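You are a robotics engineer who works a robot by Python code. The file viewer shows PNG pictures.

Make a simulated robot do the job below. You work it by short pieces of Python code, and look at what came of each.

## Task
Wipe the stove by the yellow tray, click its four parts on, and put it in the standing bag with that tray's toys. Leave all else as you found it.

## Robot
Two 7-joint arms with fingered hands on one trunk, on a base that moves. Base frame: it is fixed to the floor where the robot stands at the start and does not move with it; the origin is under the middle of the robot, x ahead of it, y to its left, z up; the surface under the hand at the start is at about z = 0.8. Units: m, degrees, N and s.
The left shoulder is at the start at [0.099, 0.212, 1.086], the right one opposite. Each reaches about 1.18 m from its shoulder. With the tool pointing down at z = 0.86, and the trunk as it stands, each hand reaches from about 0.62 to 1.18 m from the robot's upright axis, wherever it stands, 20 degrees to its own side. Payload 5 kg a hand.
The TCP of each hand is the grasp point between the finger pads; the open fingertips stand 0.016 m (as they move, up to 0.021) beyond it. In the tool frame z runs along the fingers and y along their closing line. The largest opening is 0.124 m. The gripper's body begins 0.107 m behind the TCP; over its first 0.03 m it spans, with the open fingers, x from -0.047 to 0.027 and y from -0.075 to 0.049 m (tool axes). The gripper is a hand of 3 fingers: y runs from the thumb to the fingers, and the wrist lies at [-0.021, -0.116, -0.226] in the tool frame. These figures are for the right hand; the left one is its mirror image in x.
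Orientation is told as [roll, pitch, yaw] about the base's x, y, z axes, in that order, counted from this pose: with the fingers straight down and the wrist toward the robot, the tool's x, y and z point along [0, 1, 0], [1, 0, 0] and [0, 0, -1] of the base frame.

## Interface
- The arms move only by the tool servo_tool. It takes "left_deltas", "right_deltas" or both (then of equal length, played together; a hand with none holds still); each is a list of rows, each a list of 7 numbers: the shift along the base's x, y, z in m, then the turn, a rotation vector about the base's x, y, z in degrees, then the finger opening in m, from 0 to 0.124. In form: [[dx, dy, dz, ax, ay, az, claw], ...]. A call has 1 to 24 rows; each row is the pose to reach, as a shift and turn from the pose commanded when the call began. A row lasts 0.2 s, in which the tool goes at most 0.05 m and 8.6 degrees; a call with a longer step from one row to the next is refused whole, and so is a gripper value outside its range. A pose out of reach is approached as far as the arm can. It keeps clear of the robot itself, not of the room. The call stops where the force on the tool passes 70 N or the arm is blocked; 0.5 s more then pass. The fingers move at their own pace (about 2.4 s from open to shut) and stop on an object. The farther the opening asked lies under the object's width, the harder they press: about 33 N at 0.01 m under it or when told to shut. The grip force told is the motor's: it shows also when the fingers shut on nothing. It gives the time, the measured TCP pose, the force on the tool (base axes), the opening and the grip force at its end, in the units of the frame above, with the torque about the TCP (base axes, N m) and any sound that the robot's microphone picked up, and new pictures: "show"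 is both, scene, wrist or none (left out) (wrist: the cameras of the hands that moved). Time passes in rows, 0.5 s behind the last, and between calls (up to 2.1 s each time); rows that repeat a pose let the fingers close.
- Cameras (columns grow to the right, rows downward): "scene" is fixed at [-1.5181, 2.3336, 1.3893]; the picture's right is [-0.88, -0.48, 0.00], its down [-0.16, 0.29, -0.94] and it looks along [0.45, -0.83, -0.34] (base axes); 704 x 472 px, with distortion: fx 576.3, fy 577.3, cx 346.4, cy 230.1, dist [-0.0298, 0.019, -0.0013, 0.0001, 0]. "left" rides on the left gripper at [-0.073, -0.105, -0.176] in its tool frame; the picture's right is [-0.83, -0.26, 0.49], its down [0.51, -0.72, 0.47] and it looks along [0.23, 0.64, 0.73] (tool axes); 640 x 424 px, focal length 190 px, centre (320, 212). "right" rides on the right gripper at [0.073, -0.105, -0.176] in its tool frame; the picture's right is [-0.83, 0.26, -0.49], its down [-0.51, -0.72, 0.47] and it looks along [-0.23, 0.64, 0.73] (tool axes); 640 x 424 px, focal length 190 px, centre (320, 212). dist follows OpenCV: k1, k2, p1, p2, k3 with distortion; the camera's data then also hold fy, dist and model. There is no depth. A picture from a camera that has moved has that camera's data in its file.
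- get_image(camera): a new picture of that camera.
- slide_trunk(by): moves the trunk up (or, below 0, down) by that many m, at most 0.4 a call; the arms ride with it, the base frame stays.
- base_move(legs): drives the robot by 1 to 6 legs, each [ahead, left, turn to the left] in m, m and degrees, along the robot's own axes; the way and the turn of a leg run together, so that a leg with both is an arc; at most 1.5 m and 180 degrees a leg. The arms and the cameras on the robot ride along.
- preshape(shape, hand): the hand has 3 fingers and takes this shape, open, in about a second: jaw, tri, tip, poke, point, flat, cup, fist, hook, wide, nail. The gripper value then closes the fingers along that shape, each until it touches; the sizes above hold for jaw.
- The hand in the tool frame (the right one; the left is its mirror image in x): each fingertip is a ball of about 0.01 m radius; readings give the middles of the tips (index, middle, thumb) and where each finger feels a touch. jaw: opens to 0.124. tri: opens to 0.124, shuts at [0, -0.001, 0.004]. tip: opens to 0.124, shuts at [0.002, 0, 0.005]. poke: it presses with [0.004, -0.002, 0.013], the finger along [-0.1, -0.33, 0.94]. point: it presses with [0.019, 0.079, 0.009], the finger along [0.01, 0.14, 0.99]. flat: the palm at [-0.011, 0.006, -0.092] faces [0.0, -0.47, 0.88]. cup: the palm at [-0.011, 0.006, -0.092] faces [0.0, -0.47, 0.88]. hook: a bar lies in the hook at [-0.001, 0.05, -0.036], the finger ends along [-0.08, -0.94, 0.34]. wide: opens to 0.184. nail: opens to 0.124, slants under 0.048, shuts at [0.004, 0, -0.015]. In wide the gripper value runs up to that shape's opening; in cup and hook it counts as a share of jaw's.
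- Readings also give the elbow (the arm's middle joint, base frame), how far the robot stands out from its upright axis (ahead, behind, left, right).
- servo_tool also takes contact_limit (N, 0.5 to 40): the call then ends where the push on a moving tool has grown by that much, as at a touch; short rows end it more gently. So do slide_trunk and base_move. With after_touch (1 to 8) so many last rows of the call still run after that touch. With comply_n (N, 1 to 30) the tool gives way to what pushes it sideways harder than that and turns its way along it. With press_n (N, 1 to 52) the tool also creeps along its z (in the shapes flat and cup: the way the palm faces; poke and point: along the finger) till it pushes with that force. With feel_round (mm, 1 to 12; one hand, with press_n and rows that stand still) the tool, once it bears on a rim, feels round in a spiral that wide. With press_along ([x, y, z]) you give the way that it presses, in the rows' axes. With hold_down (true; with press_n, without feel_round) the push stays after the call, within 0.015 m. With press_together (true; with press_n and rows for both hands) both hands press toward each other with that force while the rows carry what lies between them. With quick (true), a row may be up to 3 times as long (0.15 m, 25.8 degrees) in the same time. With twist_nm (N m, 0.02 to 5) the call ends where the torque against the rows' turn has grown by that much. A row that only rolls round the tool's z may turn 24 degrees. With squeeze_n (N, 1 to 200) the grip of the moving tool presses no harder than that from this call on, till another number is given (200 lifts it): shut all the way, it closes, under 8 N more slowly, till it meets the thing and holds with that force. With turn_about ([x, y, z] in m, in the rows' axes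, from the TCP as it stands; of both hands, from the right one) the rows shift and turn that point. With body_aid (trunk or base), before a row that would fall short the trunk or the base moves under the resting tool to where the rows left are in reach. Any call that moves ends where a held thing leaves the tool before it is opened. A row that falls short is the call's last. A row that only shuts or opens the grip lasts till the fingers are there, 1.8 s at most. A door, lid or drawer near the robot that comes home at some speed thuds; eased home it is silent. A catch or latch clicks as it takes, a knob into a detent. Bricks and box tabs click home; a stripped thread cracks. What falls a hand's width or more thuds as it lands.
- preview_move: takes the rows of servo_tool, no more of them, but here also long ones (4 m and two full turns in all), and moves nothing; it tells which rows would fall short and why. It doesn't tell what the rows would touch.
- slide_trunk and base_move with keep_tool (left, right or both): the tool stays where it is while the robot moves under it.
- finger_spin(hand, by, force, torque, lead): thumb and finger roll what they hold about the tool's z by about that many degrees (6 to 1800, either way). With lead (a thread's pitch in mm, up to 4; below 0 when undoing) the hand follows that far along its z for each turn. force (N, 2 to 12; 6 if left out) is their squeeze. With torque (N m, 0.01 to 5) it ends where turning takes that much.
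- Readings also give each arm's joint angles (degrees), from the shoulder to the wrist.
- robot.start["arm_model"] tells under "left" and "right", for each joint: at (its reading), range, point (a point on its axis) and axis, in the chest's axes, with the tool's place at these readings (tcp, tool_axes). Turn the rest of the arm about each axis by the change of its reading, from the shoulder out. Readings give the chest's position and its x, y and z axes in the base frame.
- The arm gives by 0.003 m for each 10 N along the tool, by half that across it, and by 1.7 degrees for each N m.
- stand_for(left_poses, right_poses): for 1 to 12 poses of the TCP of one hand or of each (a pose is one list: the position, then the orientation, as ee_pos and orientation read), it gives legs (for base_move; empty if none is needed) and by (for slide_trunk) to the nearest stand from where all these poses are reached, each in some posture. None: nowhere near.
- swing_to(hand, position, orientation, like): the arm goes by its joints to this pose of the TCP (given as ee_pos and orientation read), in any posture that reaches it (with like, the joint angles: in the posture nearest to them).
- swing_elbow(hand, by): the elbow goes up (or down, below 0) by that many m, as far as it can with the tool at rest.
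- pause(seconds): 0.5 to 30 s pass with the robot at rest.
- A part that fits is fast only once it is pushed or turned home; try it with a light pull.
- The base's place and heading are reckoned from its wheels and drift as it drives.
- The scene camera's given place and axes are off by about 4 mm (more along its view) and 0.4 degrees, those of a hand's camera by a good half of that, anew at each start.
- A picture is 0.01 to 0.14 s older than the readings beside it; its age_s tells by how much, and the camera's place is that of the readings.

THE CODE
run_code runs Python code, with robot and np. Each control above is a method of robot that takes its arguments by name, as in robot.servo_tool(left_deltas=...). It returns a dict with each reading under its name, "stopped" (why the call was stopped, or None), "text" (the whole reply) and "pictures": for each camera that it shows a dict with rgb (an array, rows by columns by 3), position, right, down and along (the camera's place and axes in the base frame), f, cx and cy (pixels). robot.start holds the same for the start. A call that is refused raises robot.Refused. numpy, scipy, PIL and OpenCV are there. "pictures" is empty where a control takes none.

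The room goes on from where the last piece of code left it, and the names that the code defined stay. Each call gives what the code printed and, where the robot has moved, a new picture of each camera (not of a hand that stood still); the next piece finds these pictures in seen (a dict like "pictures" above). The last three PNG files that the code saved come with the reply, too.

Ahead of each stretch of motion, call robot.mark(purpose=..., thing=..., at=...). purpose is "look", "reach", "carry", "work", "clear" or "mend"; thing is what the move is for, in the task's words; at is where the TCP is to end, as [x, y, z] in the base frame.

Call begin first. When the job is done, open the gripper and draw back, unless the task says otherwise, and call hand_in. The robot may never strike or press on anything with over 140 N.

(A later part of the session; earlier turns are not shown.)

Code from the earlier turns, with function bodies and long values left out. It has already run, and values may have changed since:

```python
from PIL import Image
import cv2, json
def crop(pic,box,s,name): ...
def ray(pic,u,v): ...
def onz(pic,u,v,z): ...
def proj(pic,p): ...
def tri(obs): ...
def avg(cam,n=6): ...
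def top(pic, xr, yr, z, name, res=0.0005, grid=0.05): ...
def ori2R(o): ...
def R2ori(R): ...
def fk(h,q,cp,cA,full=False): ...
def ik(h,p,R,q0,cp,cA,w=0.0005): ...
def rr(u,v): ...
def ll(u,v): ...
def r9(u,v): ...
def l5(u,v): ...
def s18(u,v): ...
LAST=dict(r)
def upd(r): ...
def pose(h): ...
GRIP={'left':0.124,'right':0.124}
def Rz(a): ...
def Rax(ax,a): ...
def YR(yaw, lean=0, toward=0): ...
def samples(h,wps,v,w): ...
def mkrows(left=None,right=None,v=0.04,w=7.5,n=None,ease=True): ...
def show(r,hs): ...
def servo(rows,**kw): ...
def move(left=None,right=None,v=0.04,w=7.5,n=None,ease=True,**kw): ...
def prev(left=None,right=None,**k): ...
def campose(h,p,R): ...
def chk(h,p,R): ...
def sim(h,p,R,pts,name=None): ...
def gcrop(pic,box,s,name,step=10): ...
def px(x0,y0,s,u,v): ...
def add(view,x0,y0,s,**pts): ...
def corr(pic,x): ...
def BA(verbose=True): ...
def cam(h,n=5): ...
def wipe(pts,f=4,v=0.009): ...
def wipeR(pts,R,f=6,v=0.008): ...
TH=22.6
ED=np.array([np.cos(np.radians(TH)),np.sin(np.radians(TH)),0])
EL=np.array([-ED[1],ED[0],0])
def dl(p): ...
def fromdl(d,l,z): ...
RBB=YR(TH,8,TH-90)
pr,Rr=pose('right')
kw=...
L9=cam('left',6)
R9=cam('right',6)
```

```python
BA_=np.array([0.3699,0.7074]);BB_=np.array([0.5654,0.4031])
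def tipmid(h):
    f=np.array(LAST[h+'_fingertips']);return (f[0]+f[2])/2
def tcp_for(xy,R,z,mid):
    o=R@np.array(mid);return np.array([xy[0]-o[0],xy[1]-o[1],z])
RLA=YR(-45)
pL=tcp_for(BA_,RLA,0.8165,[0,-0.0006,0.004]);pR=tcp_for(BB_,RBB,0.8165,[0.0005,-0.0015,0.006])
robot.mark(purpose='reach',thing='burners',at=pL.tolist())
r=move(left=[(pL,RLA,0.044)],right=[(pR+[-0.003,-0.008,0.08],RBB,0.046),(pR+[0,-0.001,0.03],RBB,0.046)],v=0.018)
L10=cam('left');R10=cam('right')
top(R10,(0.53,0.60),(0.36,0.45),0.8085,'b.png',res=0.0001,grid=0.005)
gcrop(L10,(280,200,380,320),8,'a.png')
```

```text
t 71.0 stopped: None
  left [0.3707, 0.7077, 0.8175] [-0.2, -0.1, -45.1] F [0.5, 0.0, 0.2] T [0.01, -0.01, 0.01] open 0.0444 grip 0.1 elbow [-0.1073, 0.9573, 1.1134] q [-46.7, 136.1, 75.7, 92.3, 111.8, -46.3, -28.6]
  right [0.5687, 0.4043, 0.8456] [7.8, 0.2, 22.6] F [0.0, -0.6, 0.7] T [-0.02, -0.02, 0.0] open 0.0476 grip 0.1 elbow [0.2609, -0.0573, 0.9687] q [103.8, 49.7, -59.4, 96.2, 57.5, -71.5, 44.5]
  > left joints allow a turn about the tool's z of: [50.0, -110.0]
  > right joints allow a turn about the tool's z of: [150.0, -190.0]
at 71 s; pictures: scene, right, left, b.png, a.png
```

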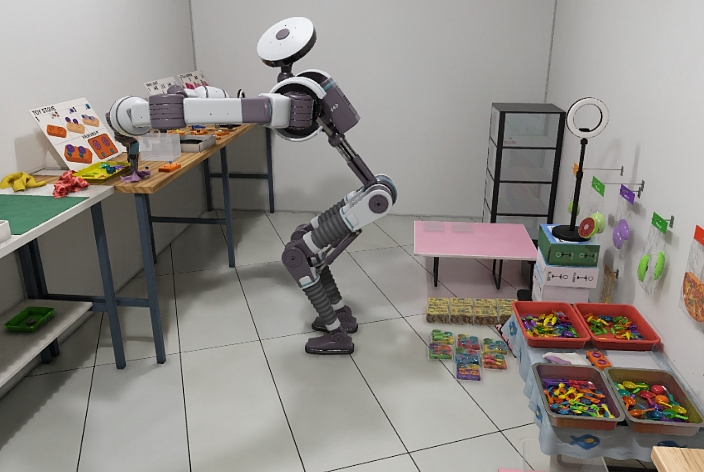

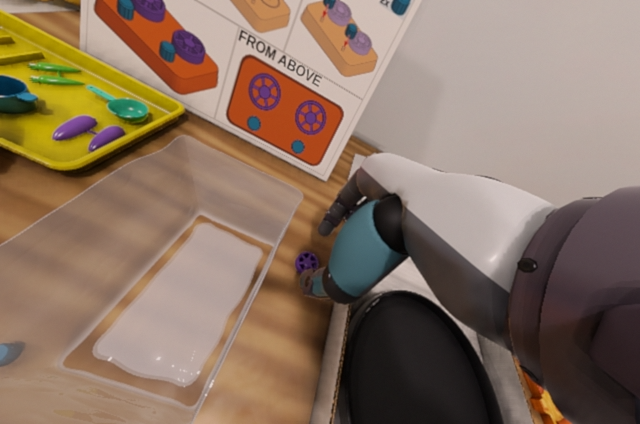

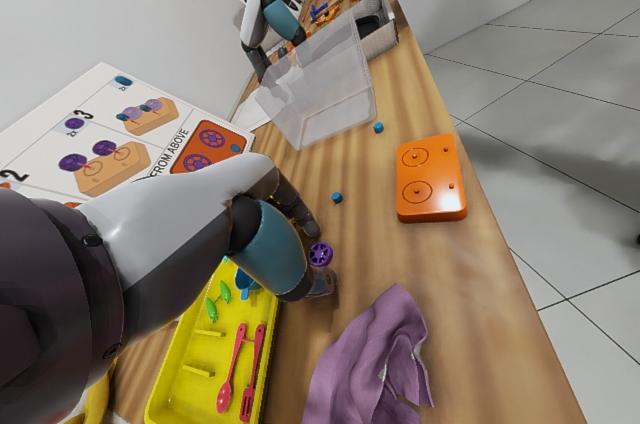

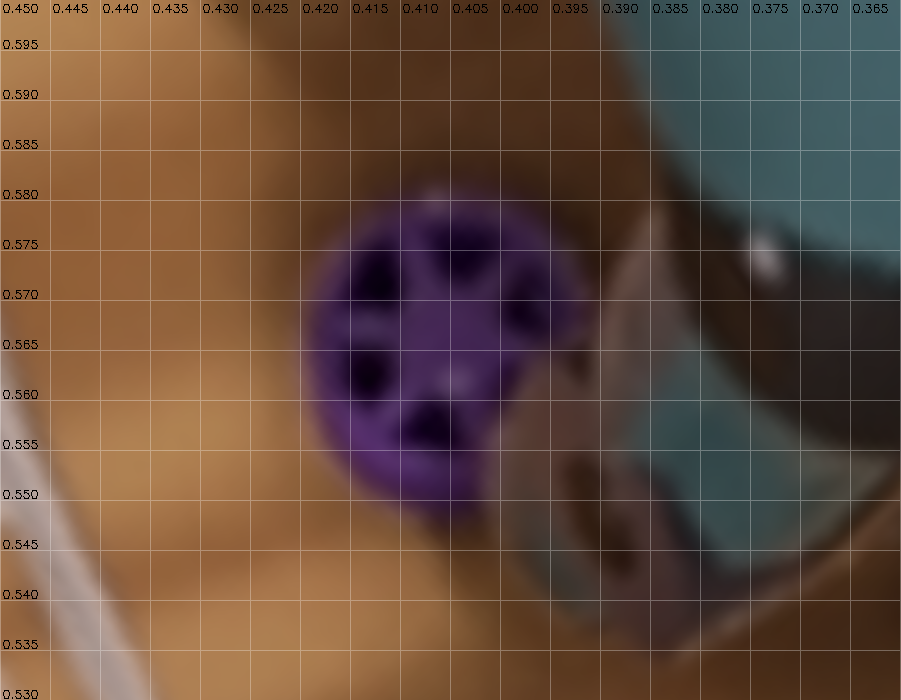

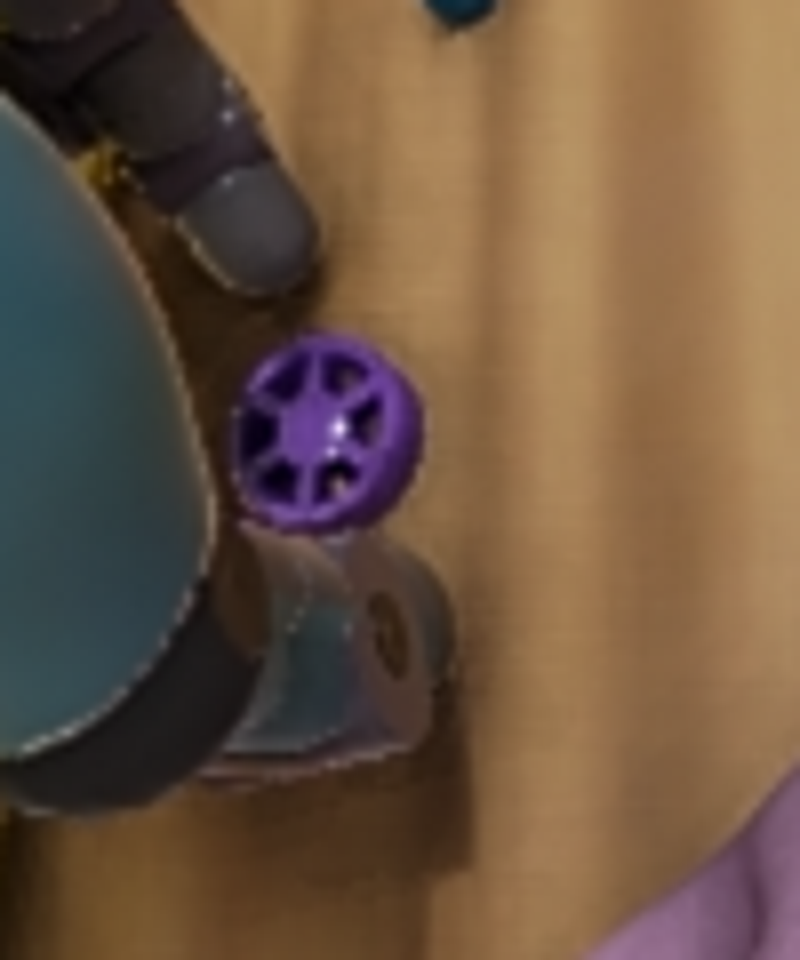

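```python
BB_=np.array([0.5659,0.4048]);pR=tcp_for(BB_,RBB,0.8162,[0.0005,-0.0015,0.006])
robot.mark(purpose='reach',thing='burners',at=pR.tolist())
d=pR-pose('right')[0]
rows={'left_deltas':[[0,0,-0.0013,0,0,0,g] for g in (0.04,0.03,0.015,0.015,0.015,0.015)],
      'right_deltas':[[d[0]*min(1,s*1.5),d[1]*min(1,s*1.5),d[2]*s,0,0,0,0.044] for s in (0.25,0.55,0.8,0.93,1,1)]}
r=servo(rows,squeeze_n=12)
print(r['left_fingertips'],r['right_fingertips'])
L11=cam('left');R11=cam('right')
gcrop(L11,(280,200,380,320),8,'a.png');gcrop(R11,(270,200,370,320),8,'b.png')
```

```text
t 72.7 stopped: None
  left [0.3706, 0.7075, 0.8171] [-0.2, -0.1, -45.1] F [-0.5, -0.4, 2.4] T [0.04, 0.02, 0.03] open 0.0291 grip 5.6 elbow [-0.1073, 0.9573, 1.1134] q [-46.7, 136.1, 75.7, 92.3, 111.7, -46.2, -28.6]
  right [0.5656, 0.4046, 0.8171] [7.8, 0.2, 22.5] F [-0.8, 0.0, 0.3] T [0.0, 0.0, 0.04] open 0.0451 grip 0.0 elbow [0.2542, -0.0599, 0.9557] q [101.3, 49.9, -59.6, 96.5, 55.8, -69.5, 45.1]
  > left_touch: [[-0.0009, 0.0129, 0.0078], -, [0.0014, -0.0142, 0.0072]]
  > left joints allow a turn about the tool's z of: [50.0, -110.0]
  > right joints allow a turn about the tool's z of: [150.0, -190.0]
[[-0.0035, 0.02, 0.0035], [0.0125, -0.0044, -0.0636], [0.0, -0.0212, 0.0032]] [[0.0015, 0.0317, 0.0059], [-0.0136, -0.0044, -0.0574], [0.0001, -0.0331, 0.0039]]
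at 73 s; pictures: scene, right, left, a.png, b.png
```

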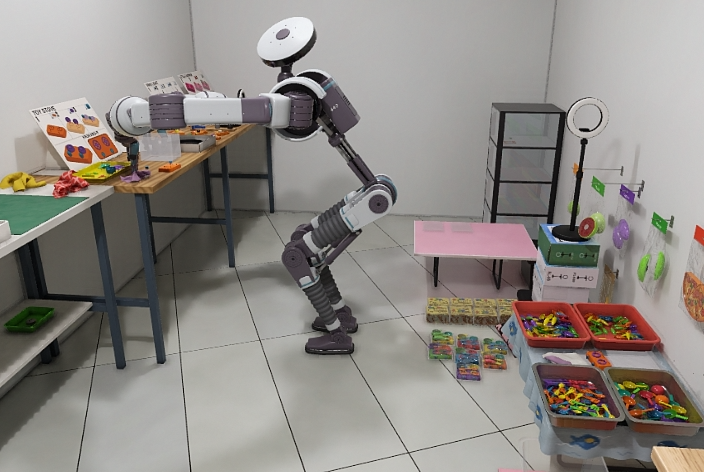

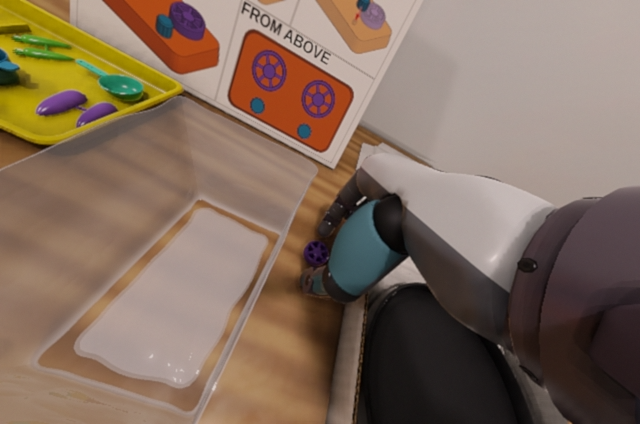

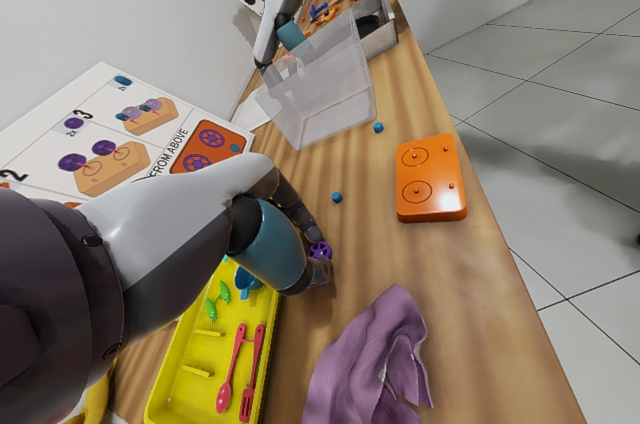

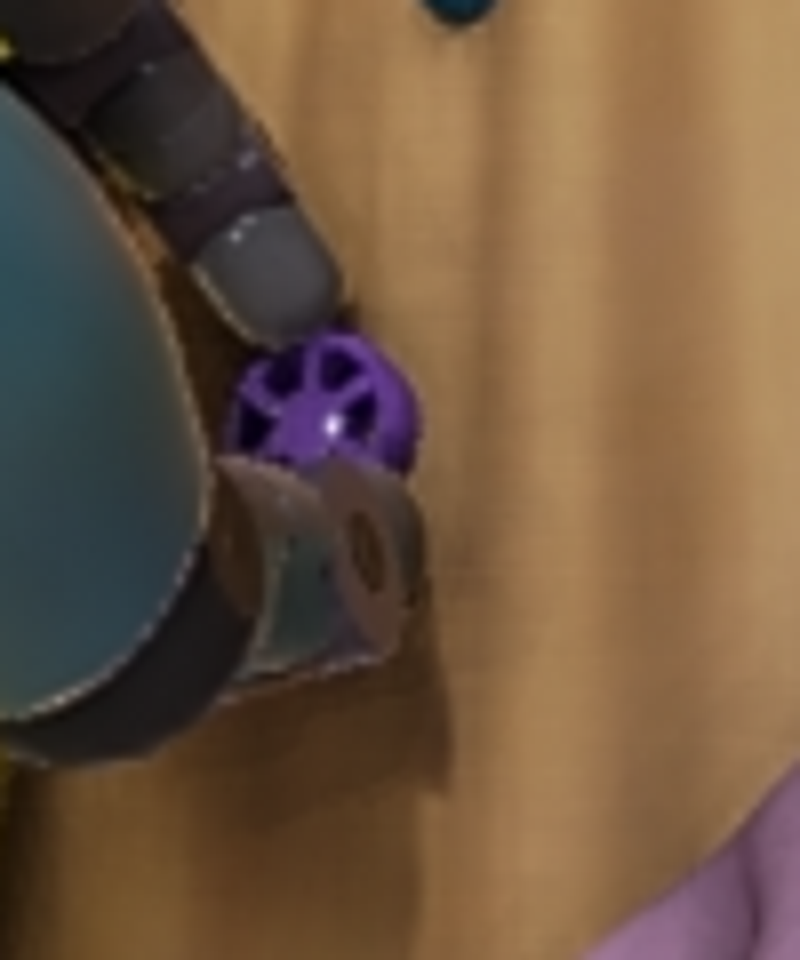

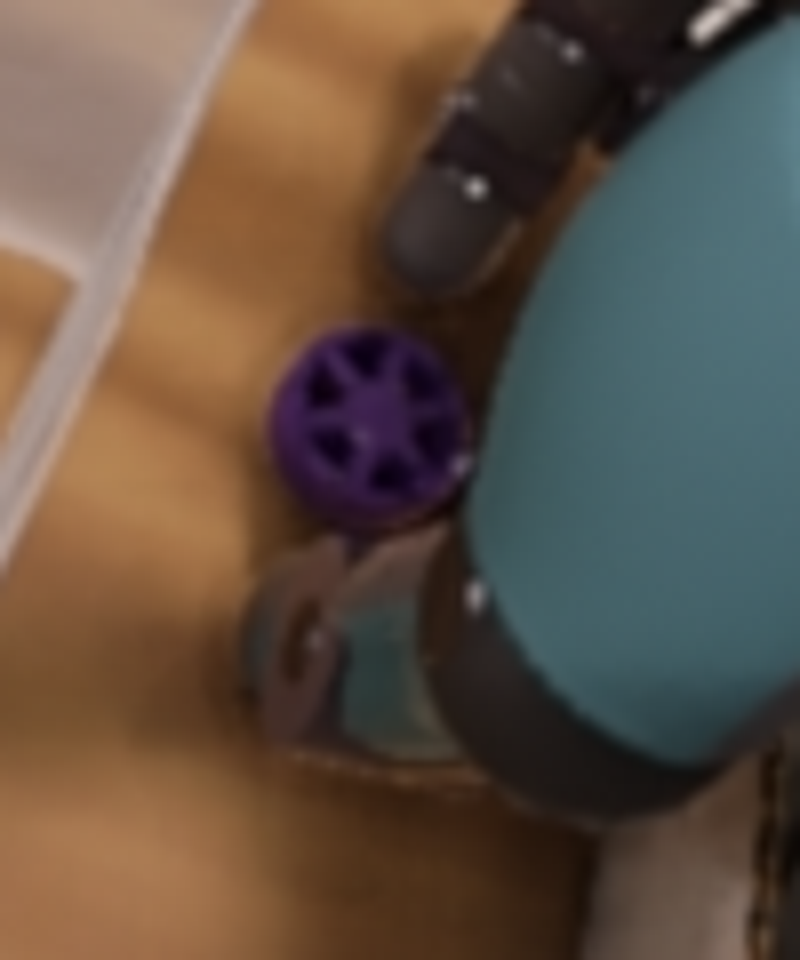

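```python
robot.mark(purpose='reach',thing='burners',at=[0.5656,0.4046,0.8155])
rows={'left_deltas':[[0,0,0,0,0,0,0.015]]*8,'right_deltas':[[0,0,0,0,0,0,0.044]]*3+[[0,0,0,0,0,0,0.015]]*5}
r=servo(rows,squeeze_n=12,press_n=4,press_along=[0,0,-1])
print(r['left_fingertips'],r['right_fingertips'])
L11=cam('left');R11=cam('right')
gcrop(L11,(280,200,380,320),8,'a.png');gcrop(R11,(270,200,370,320),8,'b.png')
```

```text
t 75.0 stopped: None
  left [0.3695, 0.7058, 0.8163] [-0.1, -0.2, -45.1] F [0.5, 0.7, 5.1] T [0.04, 0.04, 0.01] open 0.0258 grip 4.9 elbow [-0.1073, 0.9573, 1.1134] q [-46.7, 136.1, 75.6, 92.3, 111.7, -46.1, -28.6]
  right [0.5646, 0.4038, 0.8161] [7.9, 0.2, 22.6] F [0.8, 0.2, 3.0] T [0.02, 0.02, -0.01] open 0.0255 grip 4.6 elbow [0.2549, -0.061, 0.9564] q [101.2, 49.9, -59.5, 96.4, 55.7, -69.4, 45.0]
  > left_mean force: [-0.29, -0.05, 3.77]
  > left_touch: [[-0.0022, 0.013, 0.0078], -, [0.0013, -0.0137, 0.0078]]
  > right_mean force: [-0.48, -0.19, 3.89]
  > right_touch: [[0.0, 0.015, 0.0072], -, [-0.0004, -0.015, 0.0082]]
  > left joints allow a turn about the tool's z of: [50.0, -110.0]
  > right joints allow a turn about the tool's z of: [150.0, -190.0]
[[-0.0031, 0.0191, 0.0042], [0.0125, -0.0044, -0.0636], [0.0, -0.0212, 0.0032]] [[0.0027, 0.0213, 0.0055], [-0.0136, -0.0039, -0.0639], [0.0002, -0.0208, 0.0032]]
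at 75 s; pictures: scene, right, left, a.png, b.png
```

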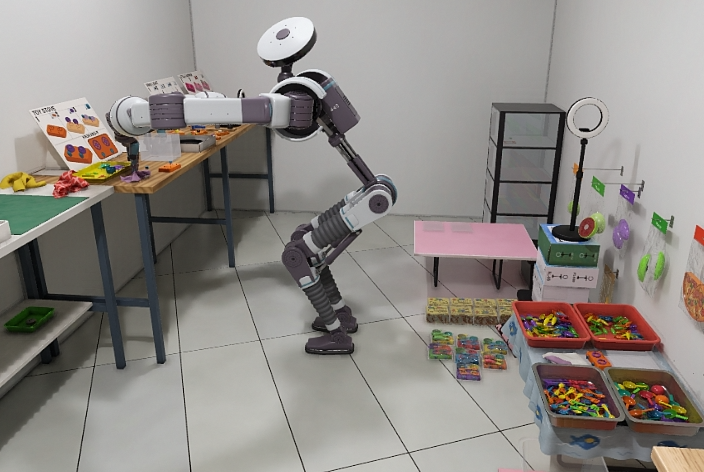

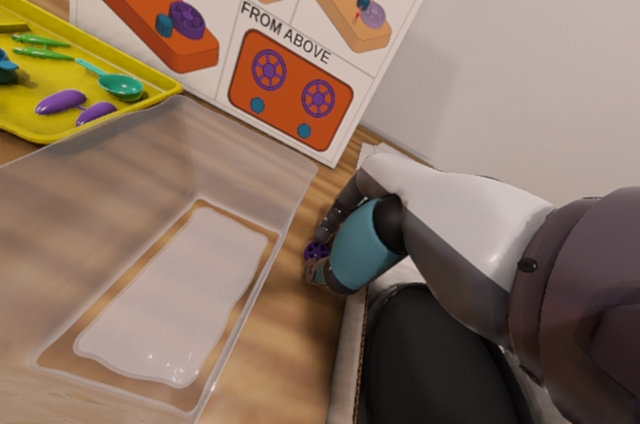

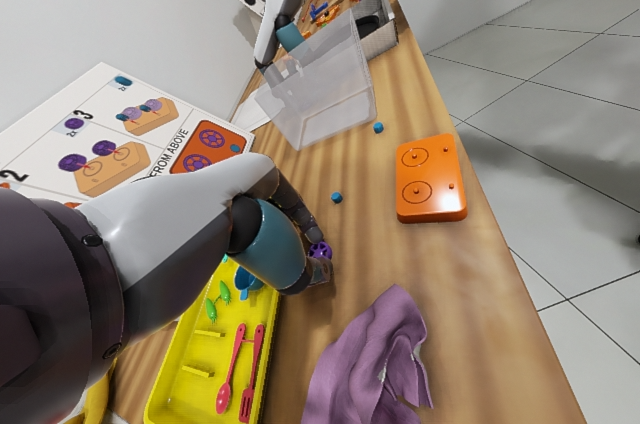

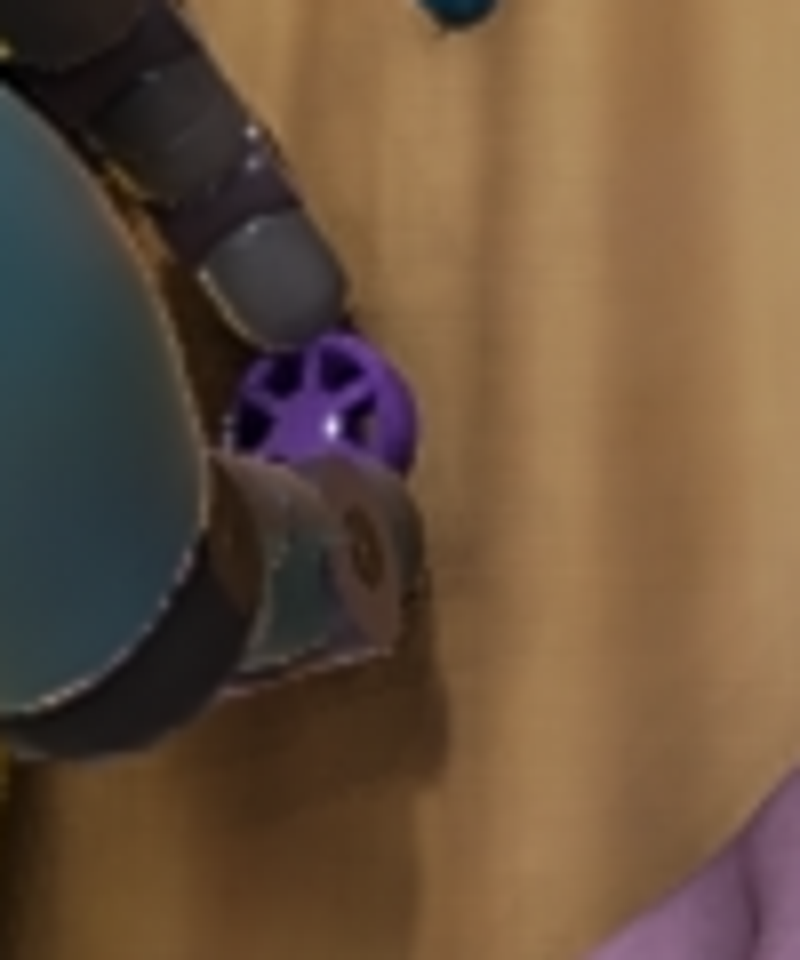

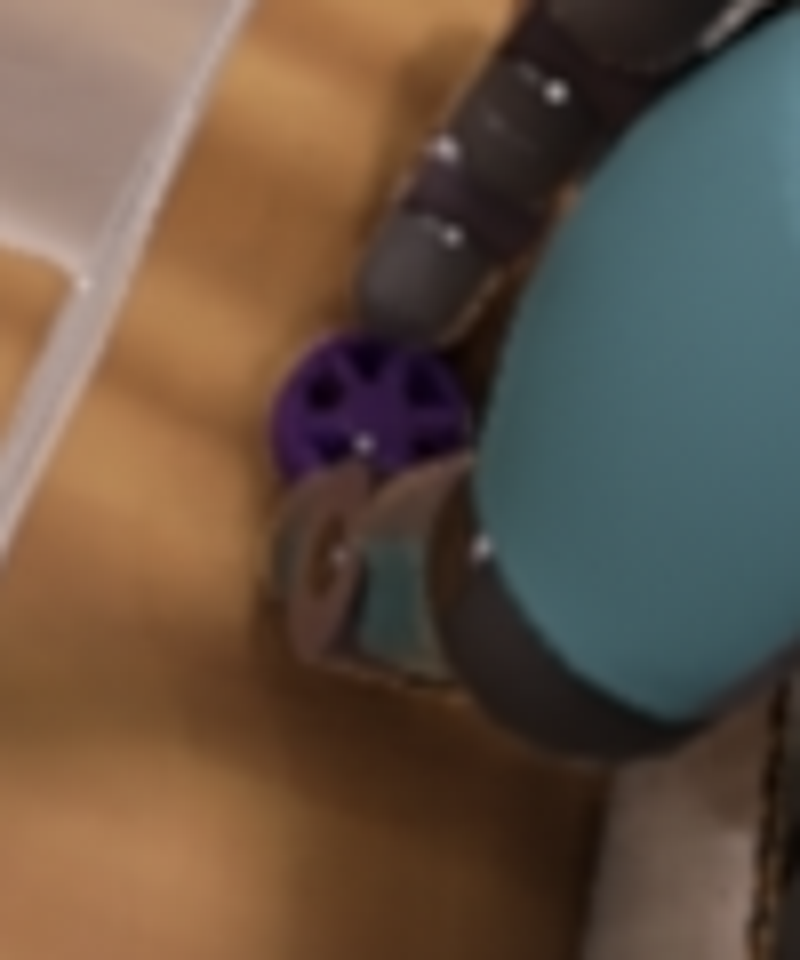

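```python
robot.mark(purpose='carry',thing='burners',at=[0.37,0.707,0.84])
rows={h+'_deltas':[[0,0,z,0,0,0,0.015] for z in (0.003,0.008,0.015,0.023)] for h in('left','right')}
r=servo(rows)
print(r['left_fingertips'],r['right_fingertips'])
L12=cam('left');R12=cam('right')
gcrop(L12,(280,200,380,320),8,'a.png');gcrop(R12,(270,200,370,320),8,'b.png')
```

```text
t 76.2 stopped: stopped in row 4 (left hand): the held thing left the tool; the commanded pose is now the measured one
  left [0.369, 0.706, 0.8256] [-0.2, -0.1, -45.1] F [-0.5, 0.3, 0.1] T [-0.04, -0.03, 0.01] open 0.0182 grip 12.0 elbow [-0.1117, 0.9561, 1.119] q [-45.8, 136.0, 75.6, 92.6, 112.2, -46.7, -28.3]
  right [0.5669, 0.4046, 0.8239] [7.8, 0.2, 22.6] F [-0.1, -0.8, 1.6] T [-0.03, -0.02, 0.02] open 0.0184 grip 10.8 elbow [0.2557, -0.0584, 0.9553] q [101.6, 49.8, -58.9, 96.6, 56.1, -70.3, 44.8]
  > left joints allow a turn about the tool's z of: [50.0, -110.0]
  > right joints allow a turn about the tool's z of: [150.0, -190.0]
  > stopped in row 4 (left hand): the held thing left the tool; the commanded pose is now the measured one
[[-0.0026, 0.0161, 0.0041], [0.0122, -0.0047, -0.0576], [0.0002, -0.0161, 0.003]] [[0.0033, 0.0118, 0.0032], [-0.0128, -0.0038, -0.0655], [0.0016, -0.0114, 0.0011]]
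at 76 s; pictures: scene, right, left, a.png, b.png
```

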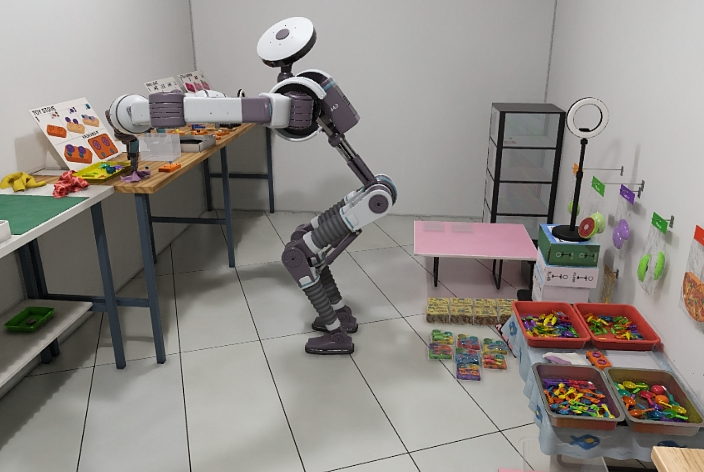

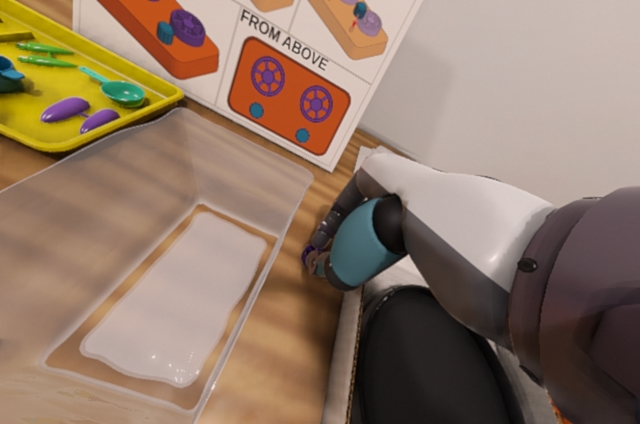

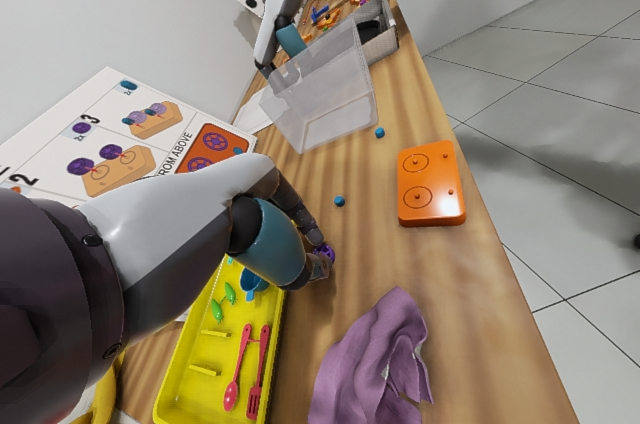

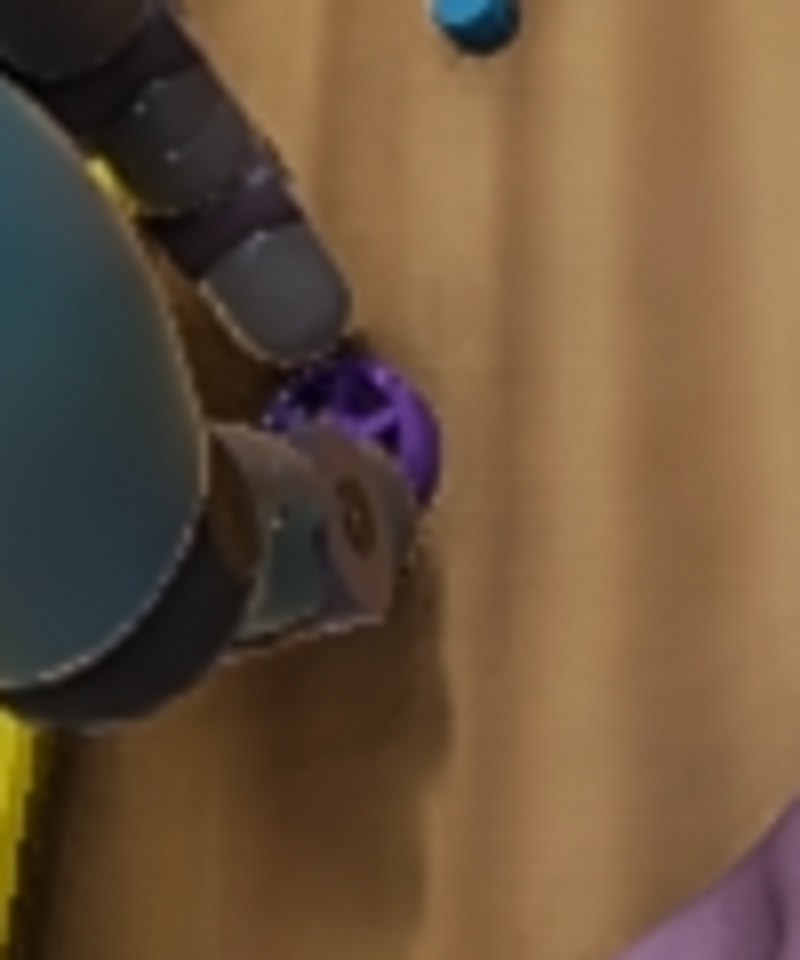

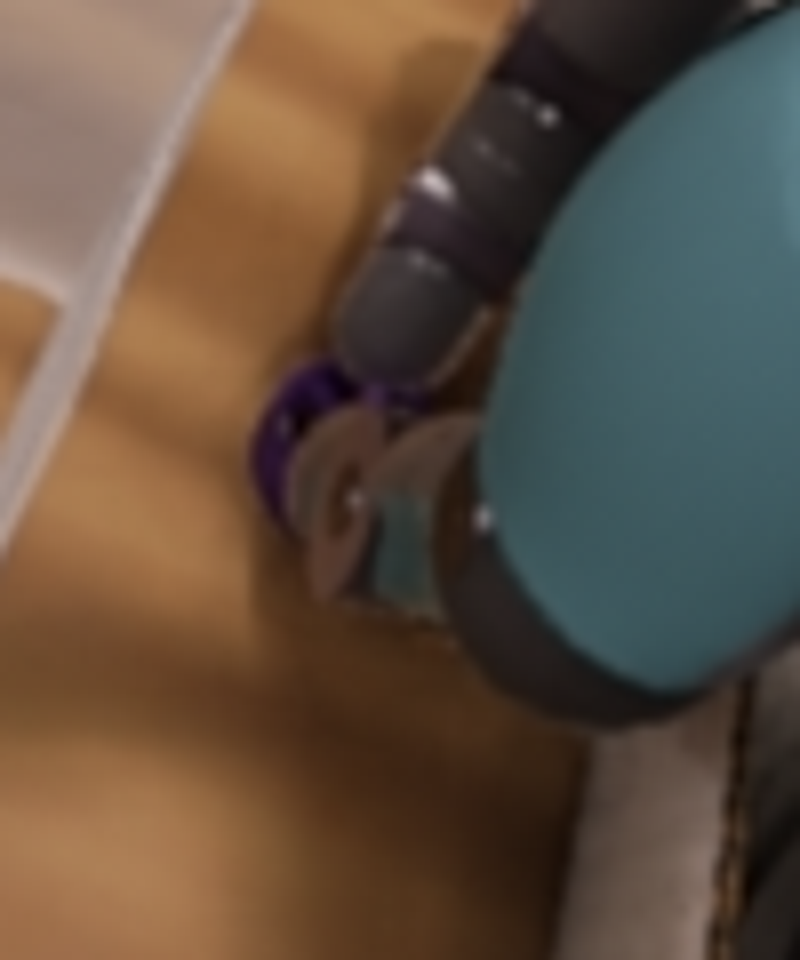

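```python
robot.mark(purpose='mend',thing='burners',at=[0.37,0.707,0.848])
rows={h+'_deltas':[[0,0,z,0,0,0,g] for z,g in ((0.006,0.028),(0.016,0.038),(0.024,0.045))] for h in('left','right')}
r=servo(rows)
for h in('left','right'):
    r=upd(robot.preshape(shape='nail',hand=h));print(r[h+'_fingertips'],r[h+'_opening']);GRIP[h]=r[h+'_opening']
L13=cam('left');R13=cam('right')
top(L13,(0.335,0.405),(0.665,0.755),0.8085,'a.png',res=0.0001,grid=0.005)
top(R13,(0.53,0.60),(0.36,0.45),0.8085,'b.png',res=0.0001,grid=0.005)
print(pose('left')[0],pose('right')[0])
```

```text
t 77.3 stopped: None
  left [0.3682, 0.7067, 0.8505] [-0.2, -0.1, -45.1] F [-0.2, -0.6, 0.7] T [0.02, 0.0, 0.02] open 0.0388 grip 0.0 elbow [-0.1127, 0.954, 1.1294] q [-44.0, 135.9, 76.0, 92.7, 113.1, -48.3, -27.9]
  right [0.5666, 0.4045, 0.8476] [7.8, 0.2, 22.5] F [0.4, -0.3, 0.1] T [0.02, -0.01, -0.01] open 0.0435 grip 0.1 elbow [0.2575, -0.0578, 0.9639] q [103.1, 49.6, -58.1, 96.6, 57.1, -72.3, 44.3]
  > left joints allow a turn about the tool's z of: [50.0, -110.0]
  > right joints allow a turn about the tool's z of: [150.0, -190.0]
[[-0.0004, 0.0702, 0.0025], [0.0116, -0.0046, -0.0558], [-0.0006, -0.0721, 0.0025]] 0.1171
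[[0.0002, 0.0678, 0.0037], [-0.0123, -0.0049, -0.0563], [-0.0002, -0.0713, 0.0017]] 0.1131
[0.3684 0.7067 0.8504] [0.5666 0.4045 0.8477]
at 79 s; pictures: scene, right, left, a.png, b.png
```

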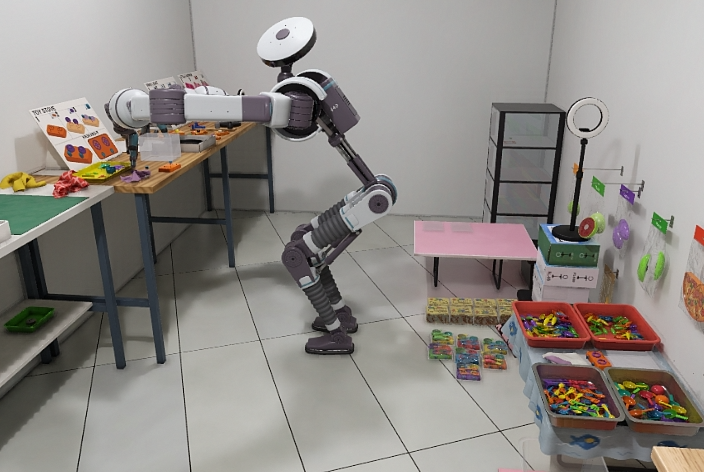

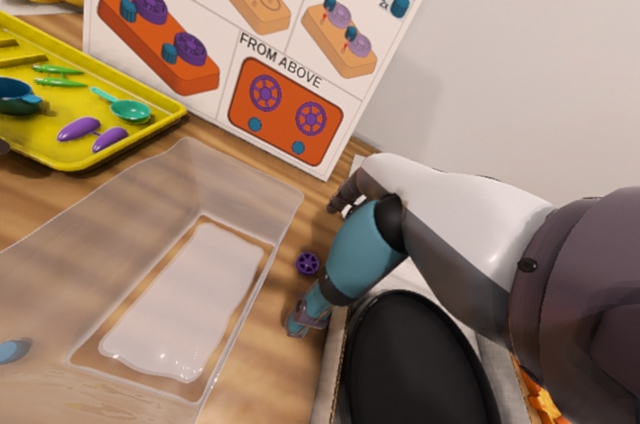

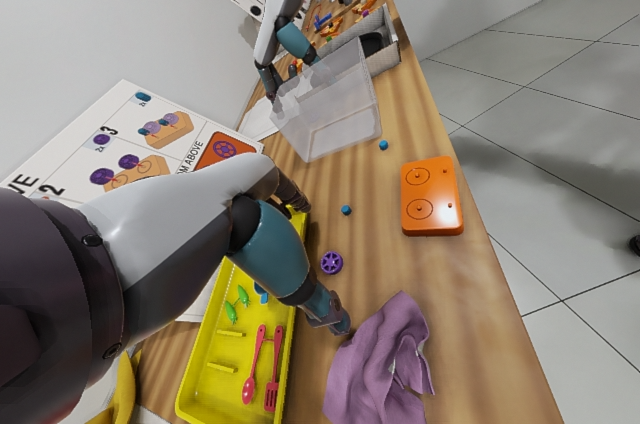

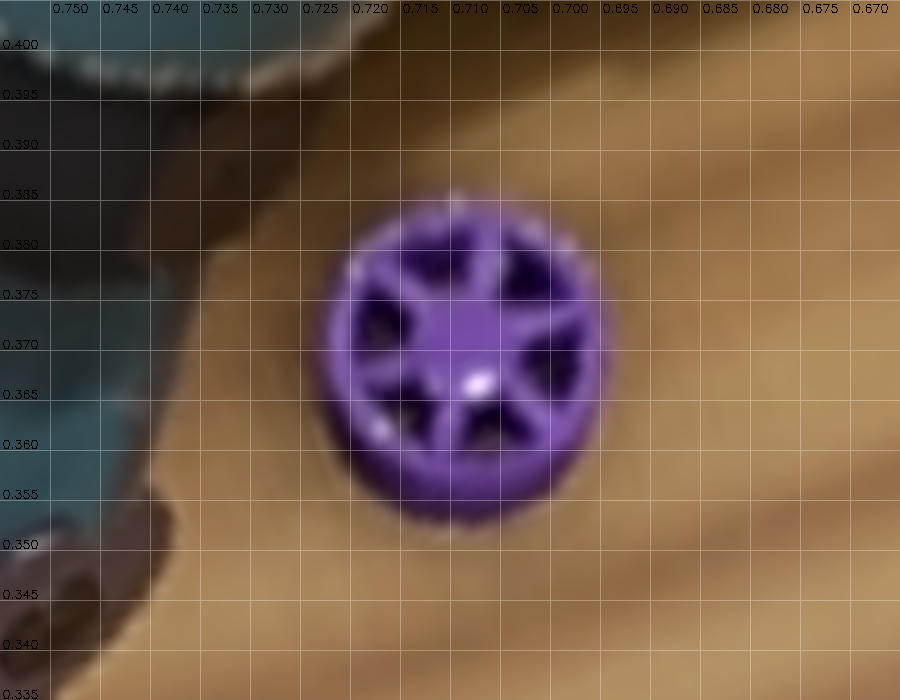

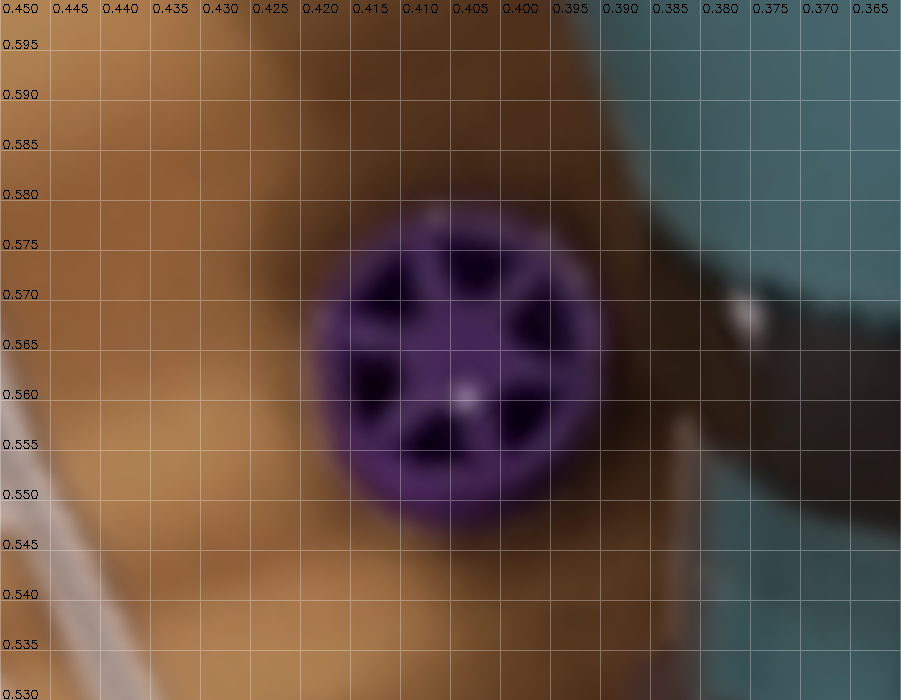

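```python
BA_=np.array([0.3710,0.7083]);BB_=np.array([0.5647,0.4038]);RBB=YR(TH,3,TH-90)
robot.mark(purpose='reach',thing='burners',at=[0.371,0.708,0.828])
pL=tcp_for(BA_,RLA,0.828,[-0.002,0,-0.005]);pR=tcp_for(BB_,RBB,0.828,[0.002,0,-0.005])
r=move(left=[(pL+[0,0,0.012],RLA,0.06),(pL,RLA,0.040)],right=[(pR+[0,0,0.012],RBB,0.06),(pR,RBB,0.040)])
print(r['left_fingertips'],r['right_fingertips'])
L14=cam('left');R14=cam('right')
gcrop(L14,(280,200,380,320),8,'a.png');gcrop(R14,(270,200,370,320),8,'b.png')
```

```text
t 81.5 stopped: None
  left [0.3736, 0.7102, 0.8281] [-0.2, -0.1, -45.1] F [-0.3, -0.4, -0.1] T [0.02, 0.0, -0.02] open 0.0417 grip 0.0 elbow [-0.1057, 0.9529, 1.1219] q [-45.6, 136.3, 75.4, 91.6, 113.1, -47.0, -29.2]
  right [0.5634, 0.4008, 0.8287] [3.3, 0.2, 22.5] F [0.3, 0.7, 0.1] T [0.0, 0.02, 0.03] open 0.0414 grip 0.0 elbow [0.2605, -0.0551, 0.9603] q [102.8, 49.0, -59.8, 97.5, 53.0, -74.0, 44.6]
  > left joints allow a turn about the tool's z of: [50.0, -100.0]
  > right joints allow a turn about the tool's z of: [140.0, -190.0]
[[-0.0033, 0.03, -0.0152], [0.0116, -0.0046, -0.0558], [-0.0031, -0.0323, -0.0157]] [[0.0036, 0.0301, -0.0141], [-0.0123, -0.0049, -0.0563], [0.0033, -0.032, -0.0179]]
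at 81 s; pictures: scene, right, left, a.png, b.png
```

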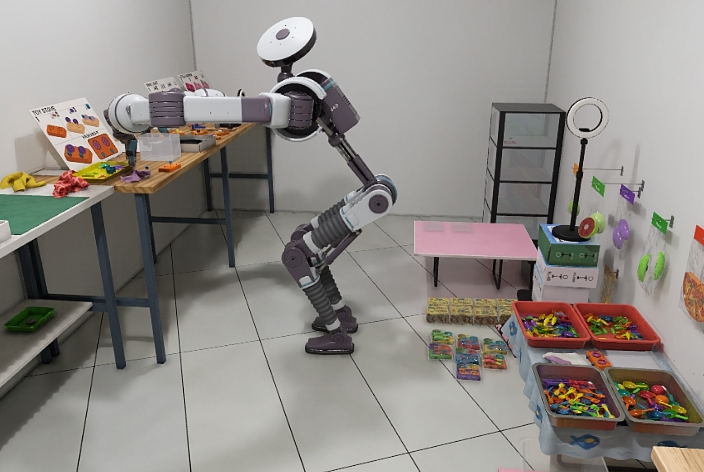

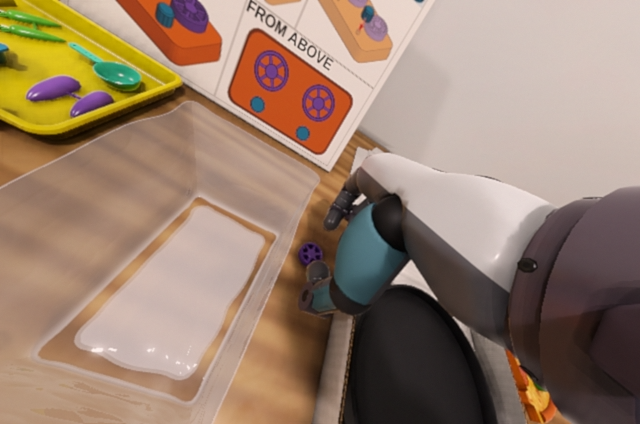

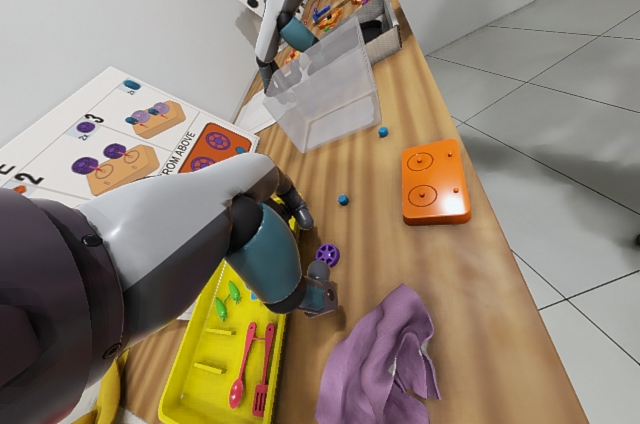

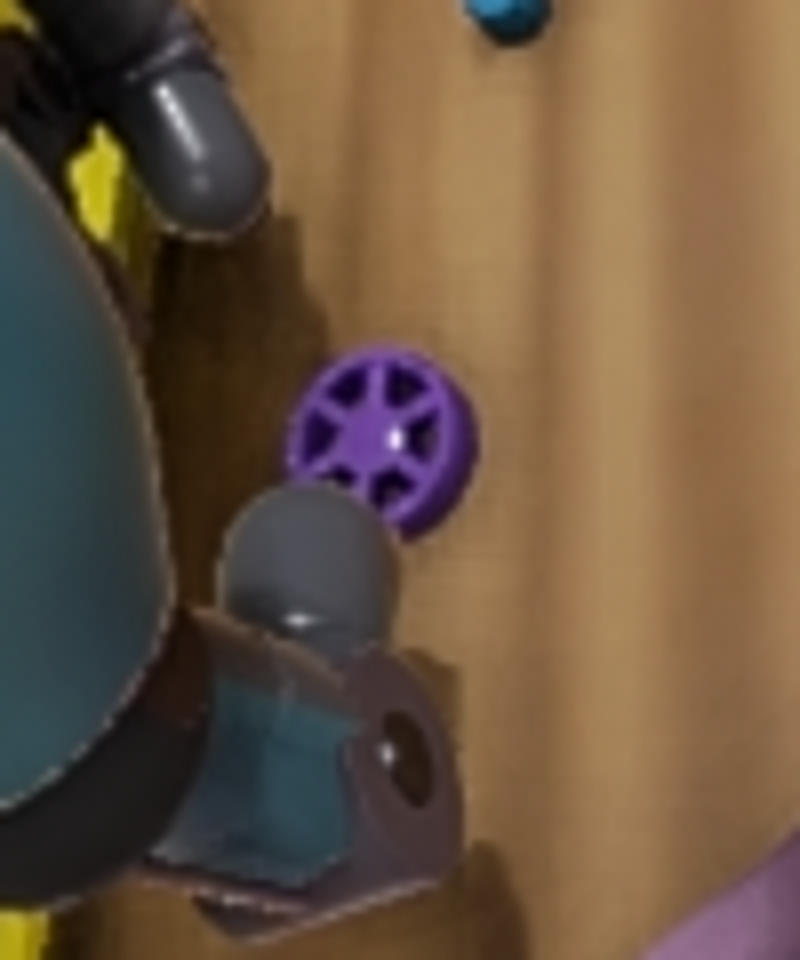

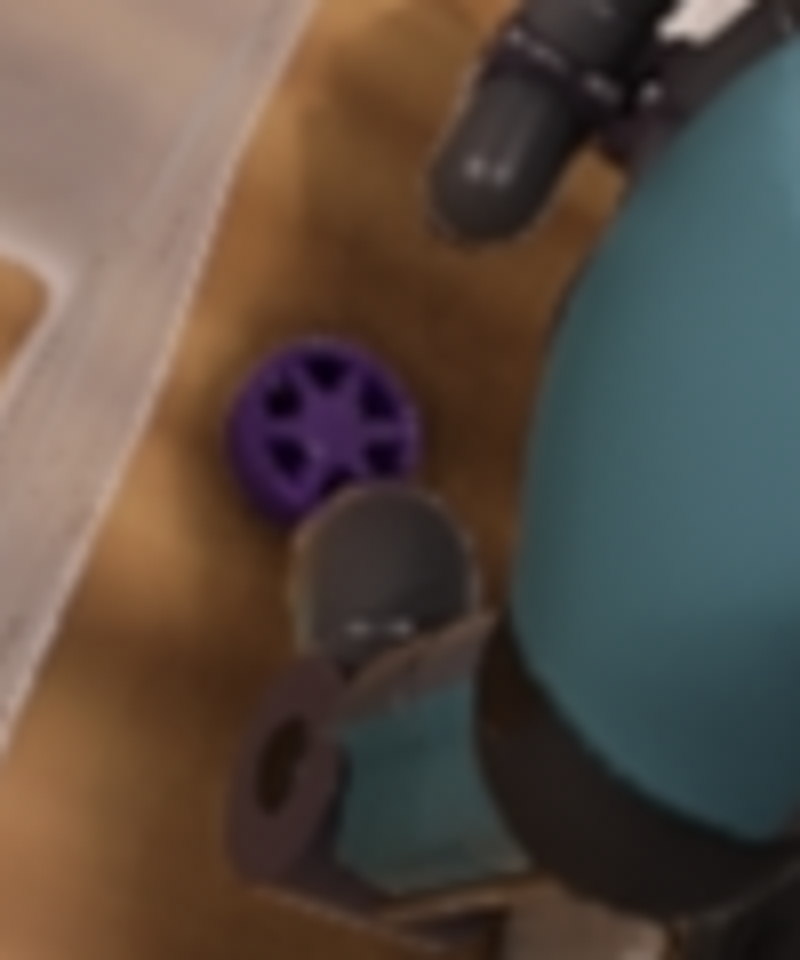

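```python
def hub(pic,xy,z,rad=0.014,name=None,span=0.022,extra=[]):
    res=0.00006
    im=top(pic,(xy[0]-span,xy[0]+span),(xy[1]-span,xy[1]+span),z,None,res=res,grid=0)
    im=np.clip((im/255.)**0.7*255,0,255).astype(np.uint8).copy();c=int(span/res)
    for rr_ in np.atleast_1d(rad): cv2.circle(im,(c,c),int(rr_/res),(0,255,0),1)
    for k in range(-20,21):
        o=int(k*0.001/res);L=6 if k%5 else 12
        cv2.line(im,(c+o,c-L),(c+o,c+L),(255,255,0),1);cv2.line(im,(c-L,c+o),(c+L,c+o),(255,255,0),1)
    if name: Image.fromarray(im).save(name)
    return im
def mid_world(h):
    p,R=pose(h);return p+R@tipmid(h)
print(mid_world('left'),mid_world('right'))
Image.fromarray(np.hstack([hub(L14,BA_,0.8085),hub(R14,BB_,0.8085)])).save('a.png')
```

```text
[0.37054073 0.708813   0.84355905] [0.56160887 0.40278924 0.84487528]
at 81 s; pictures: a.png
```

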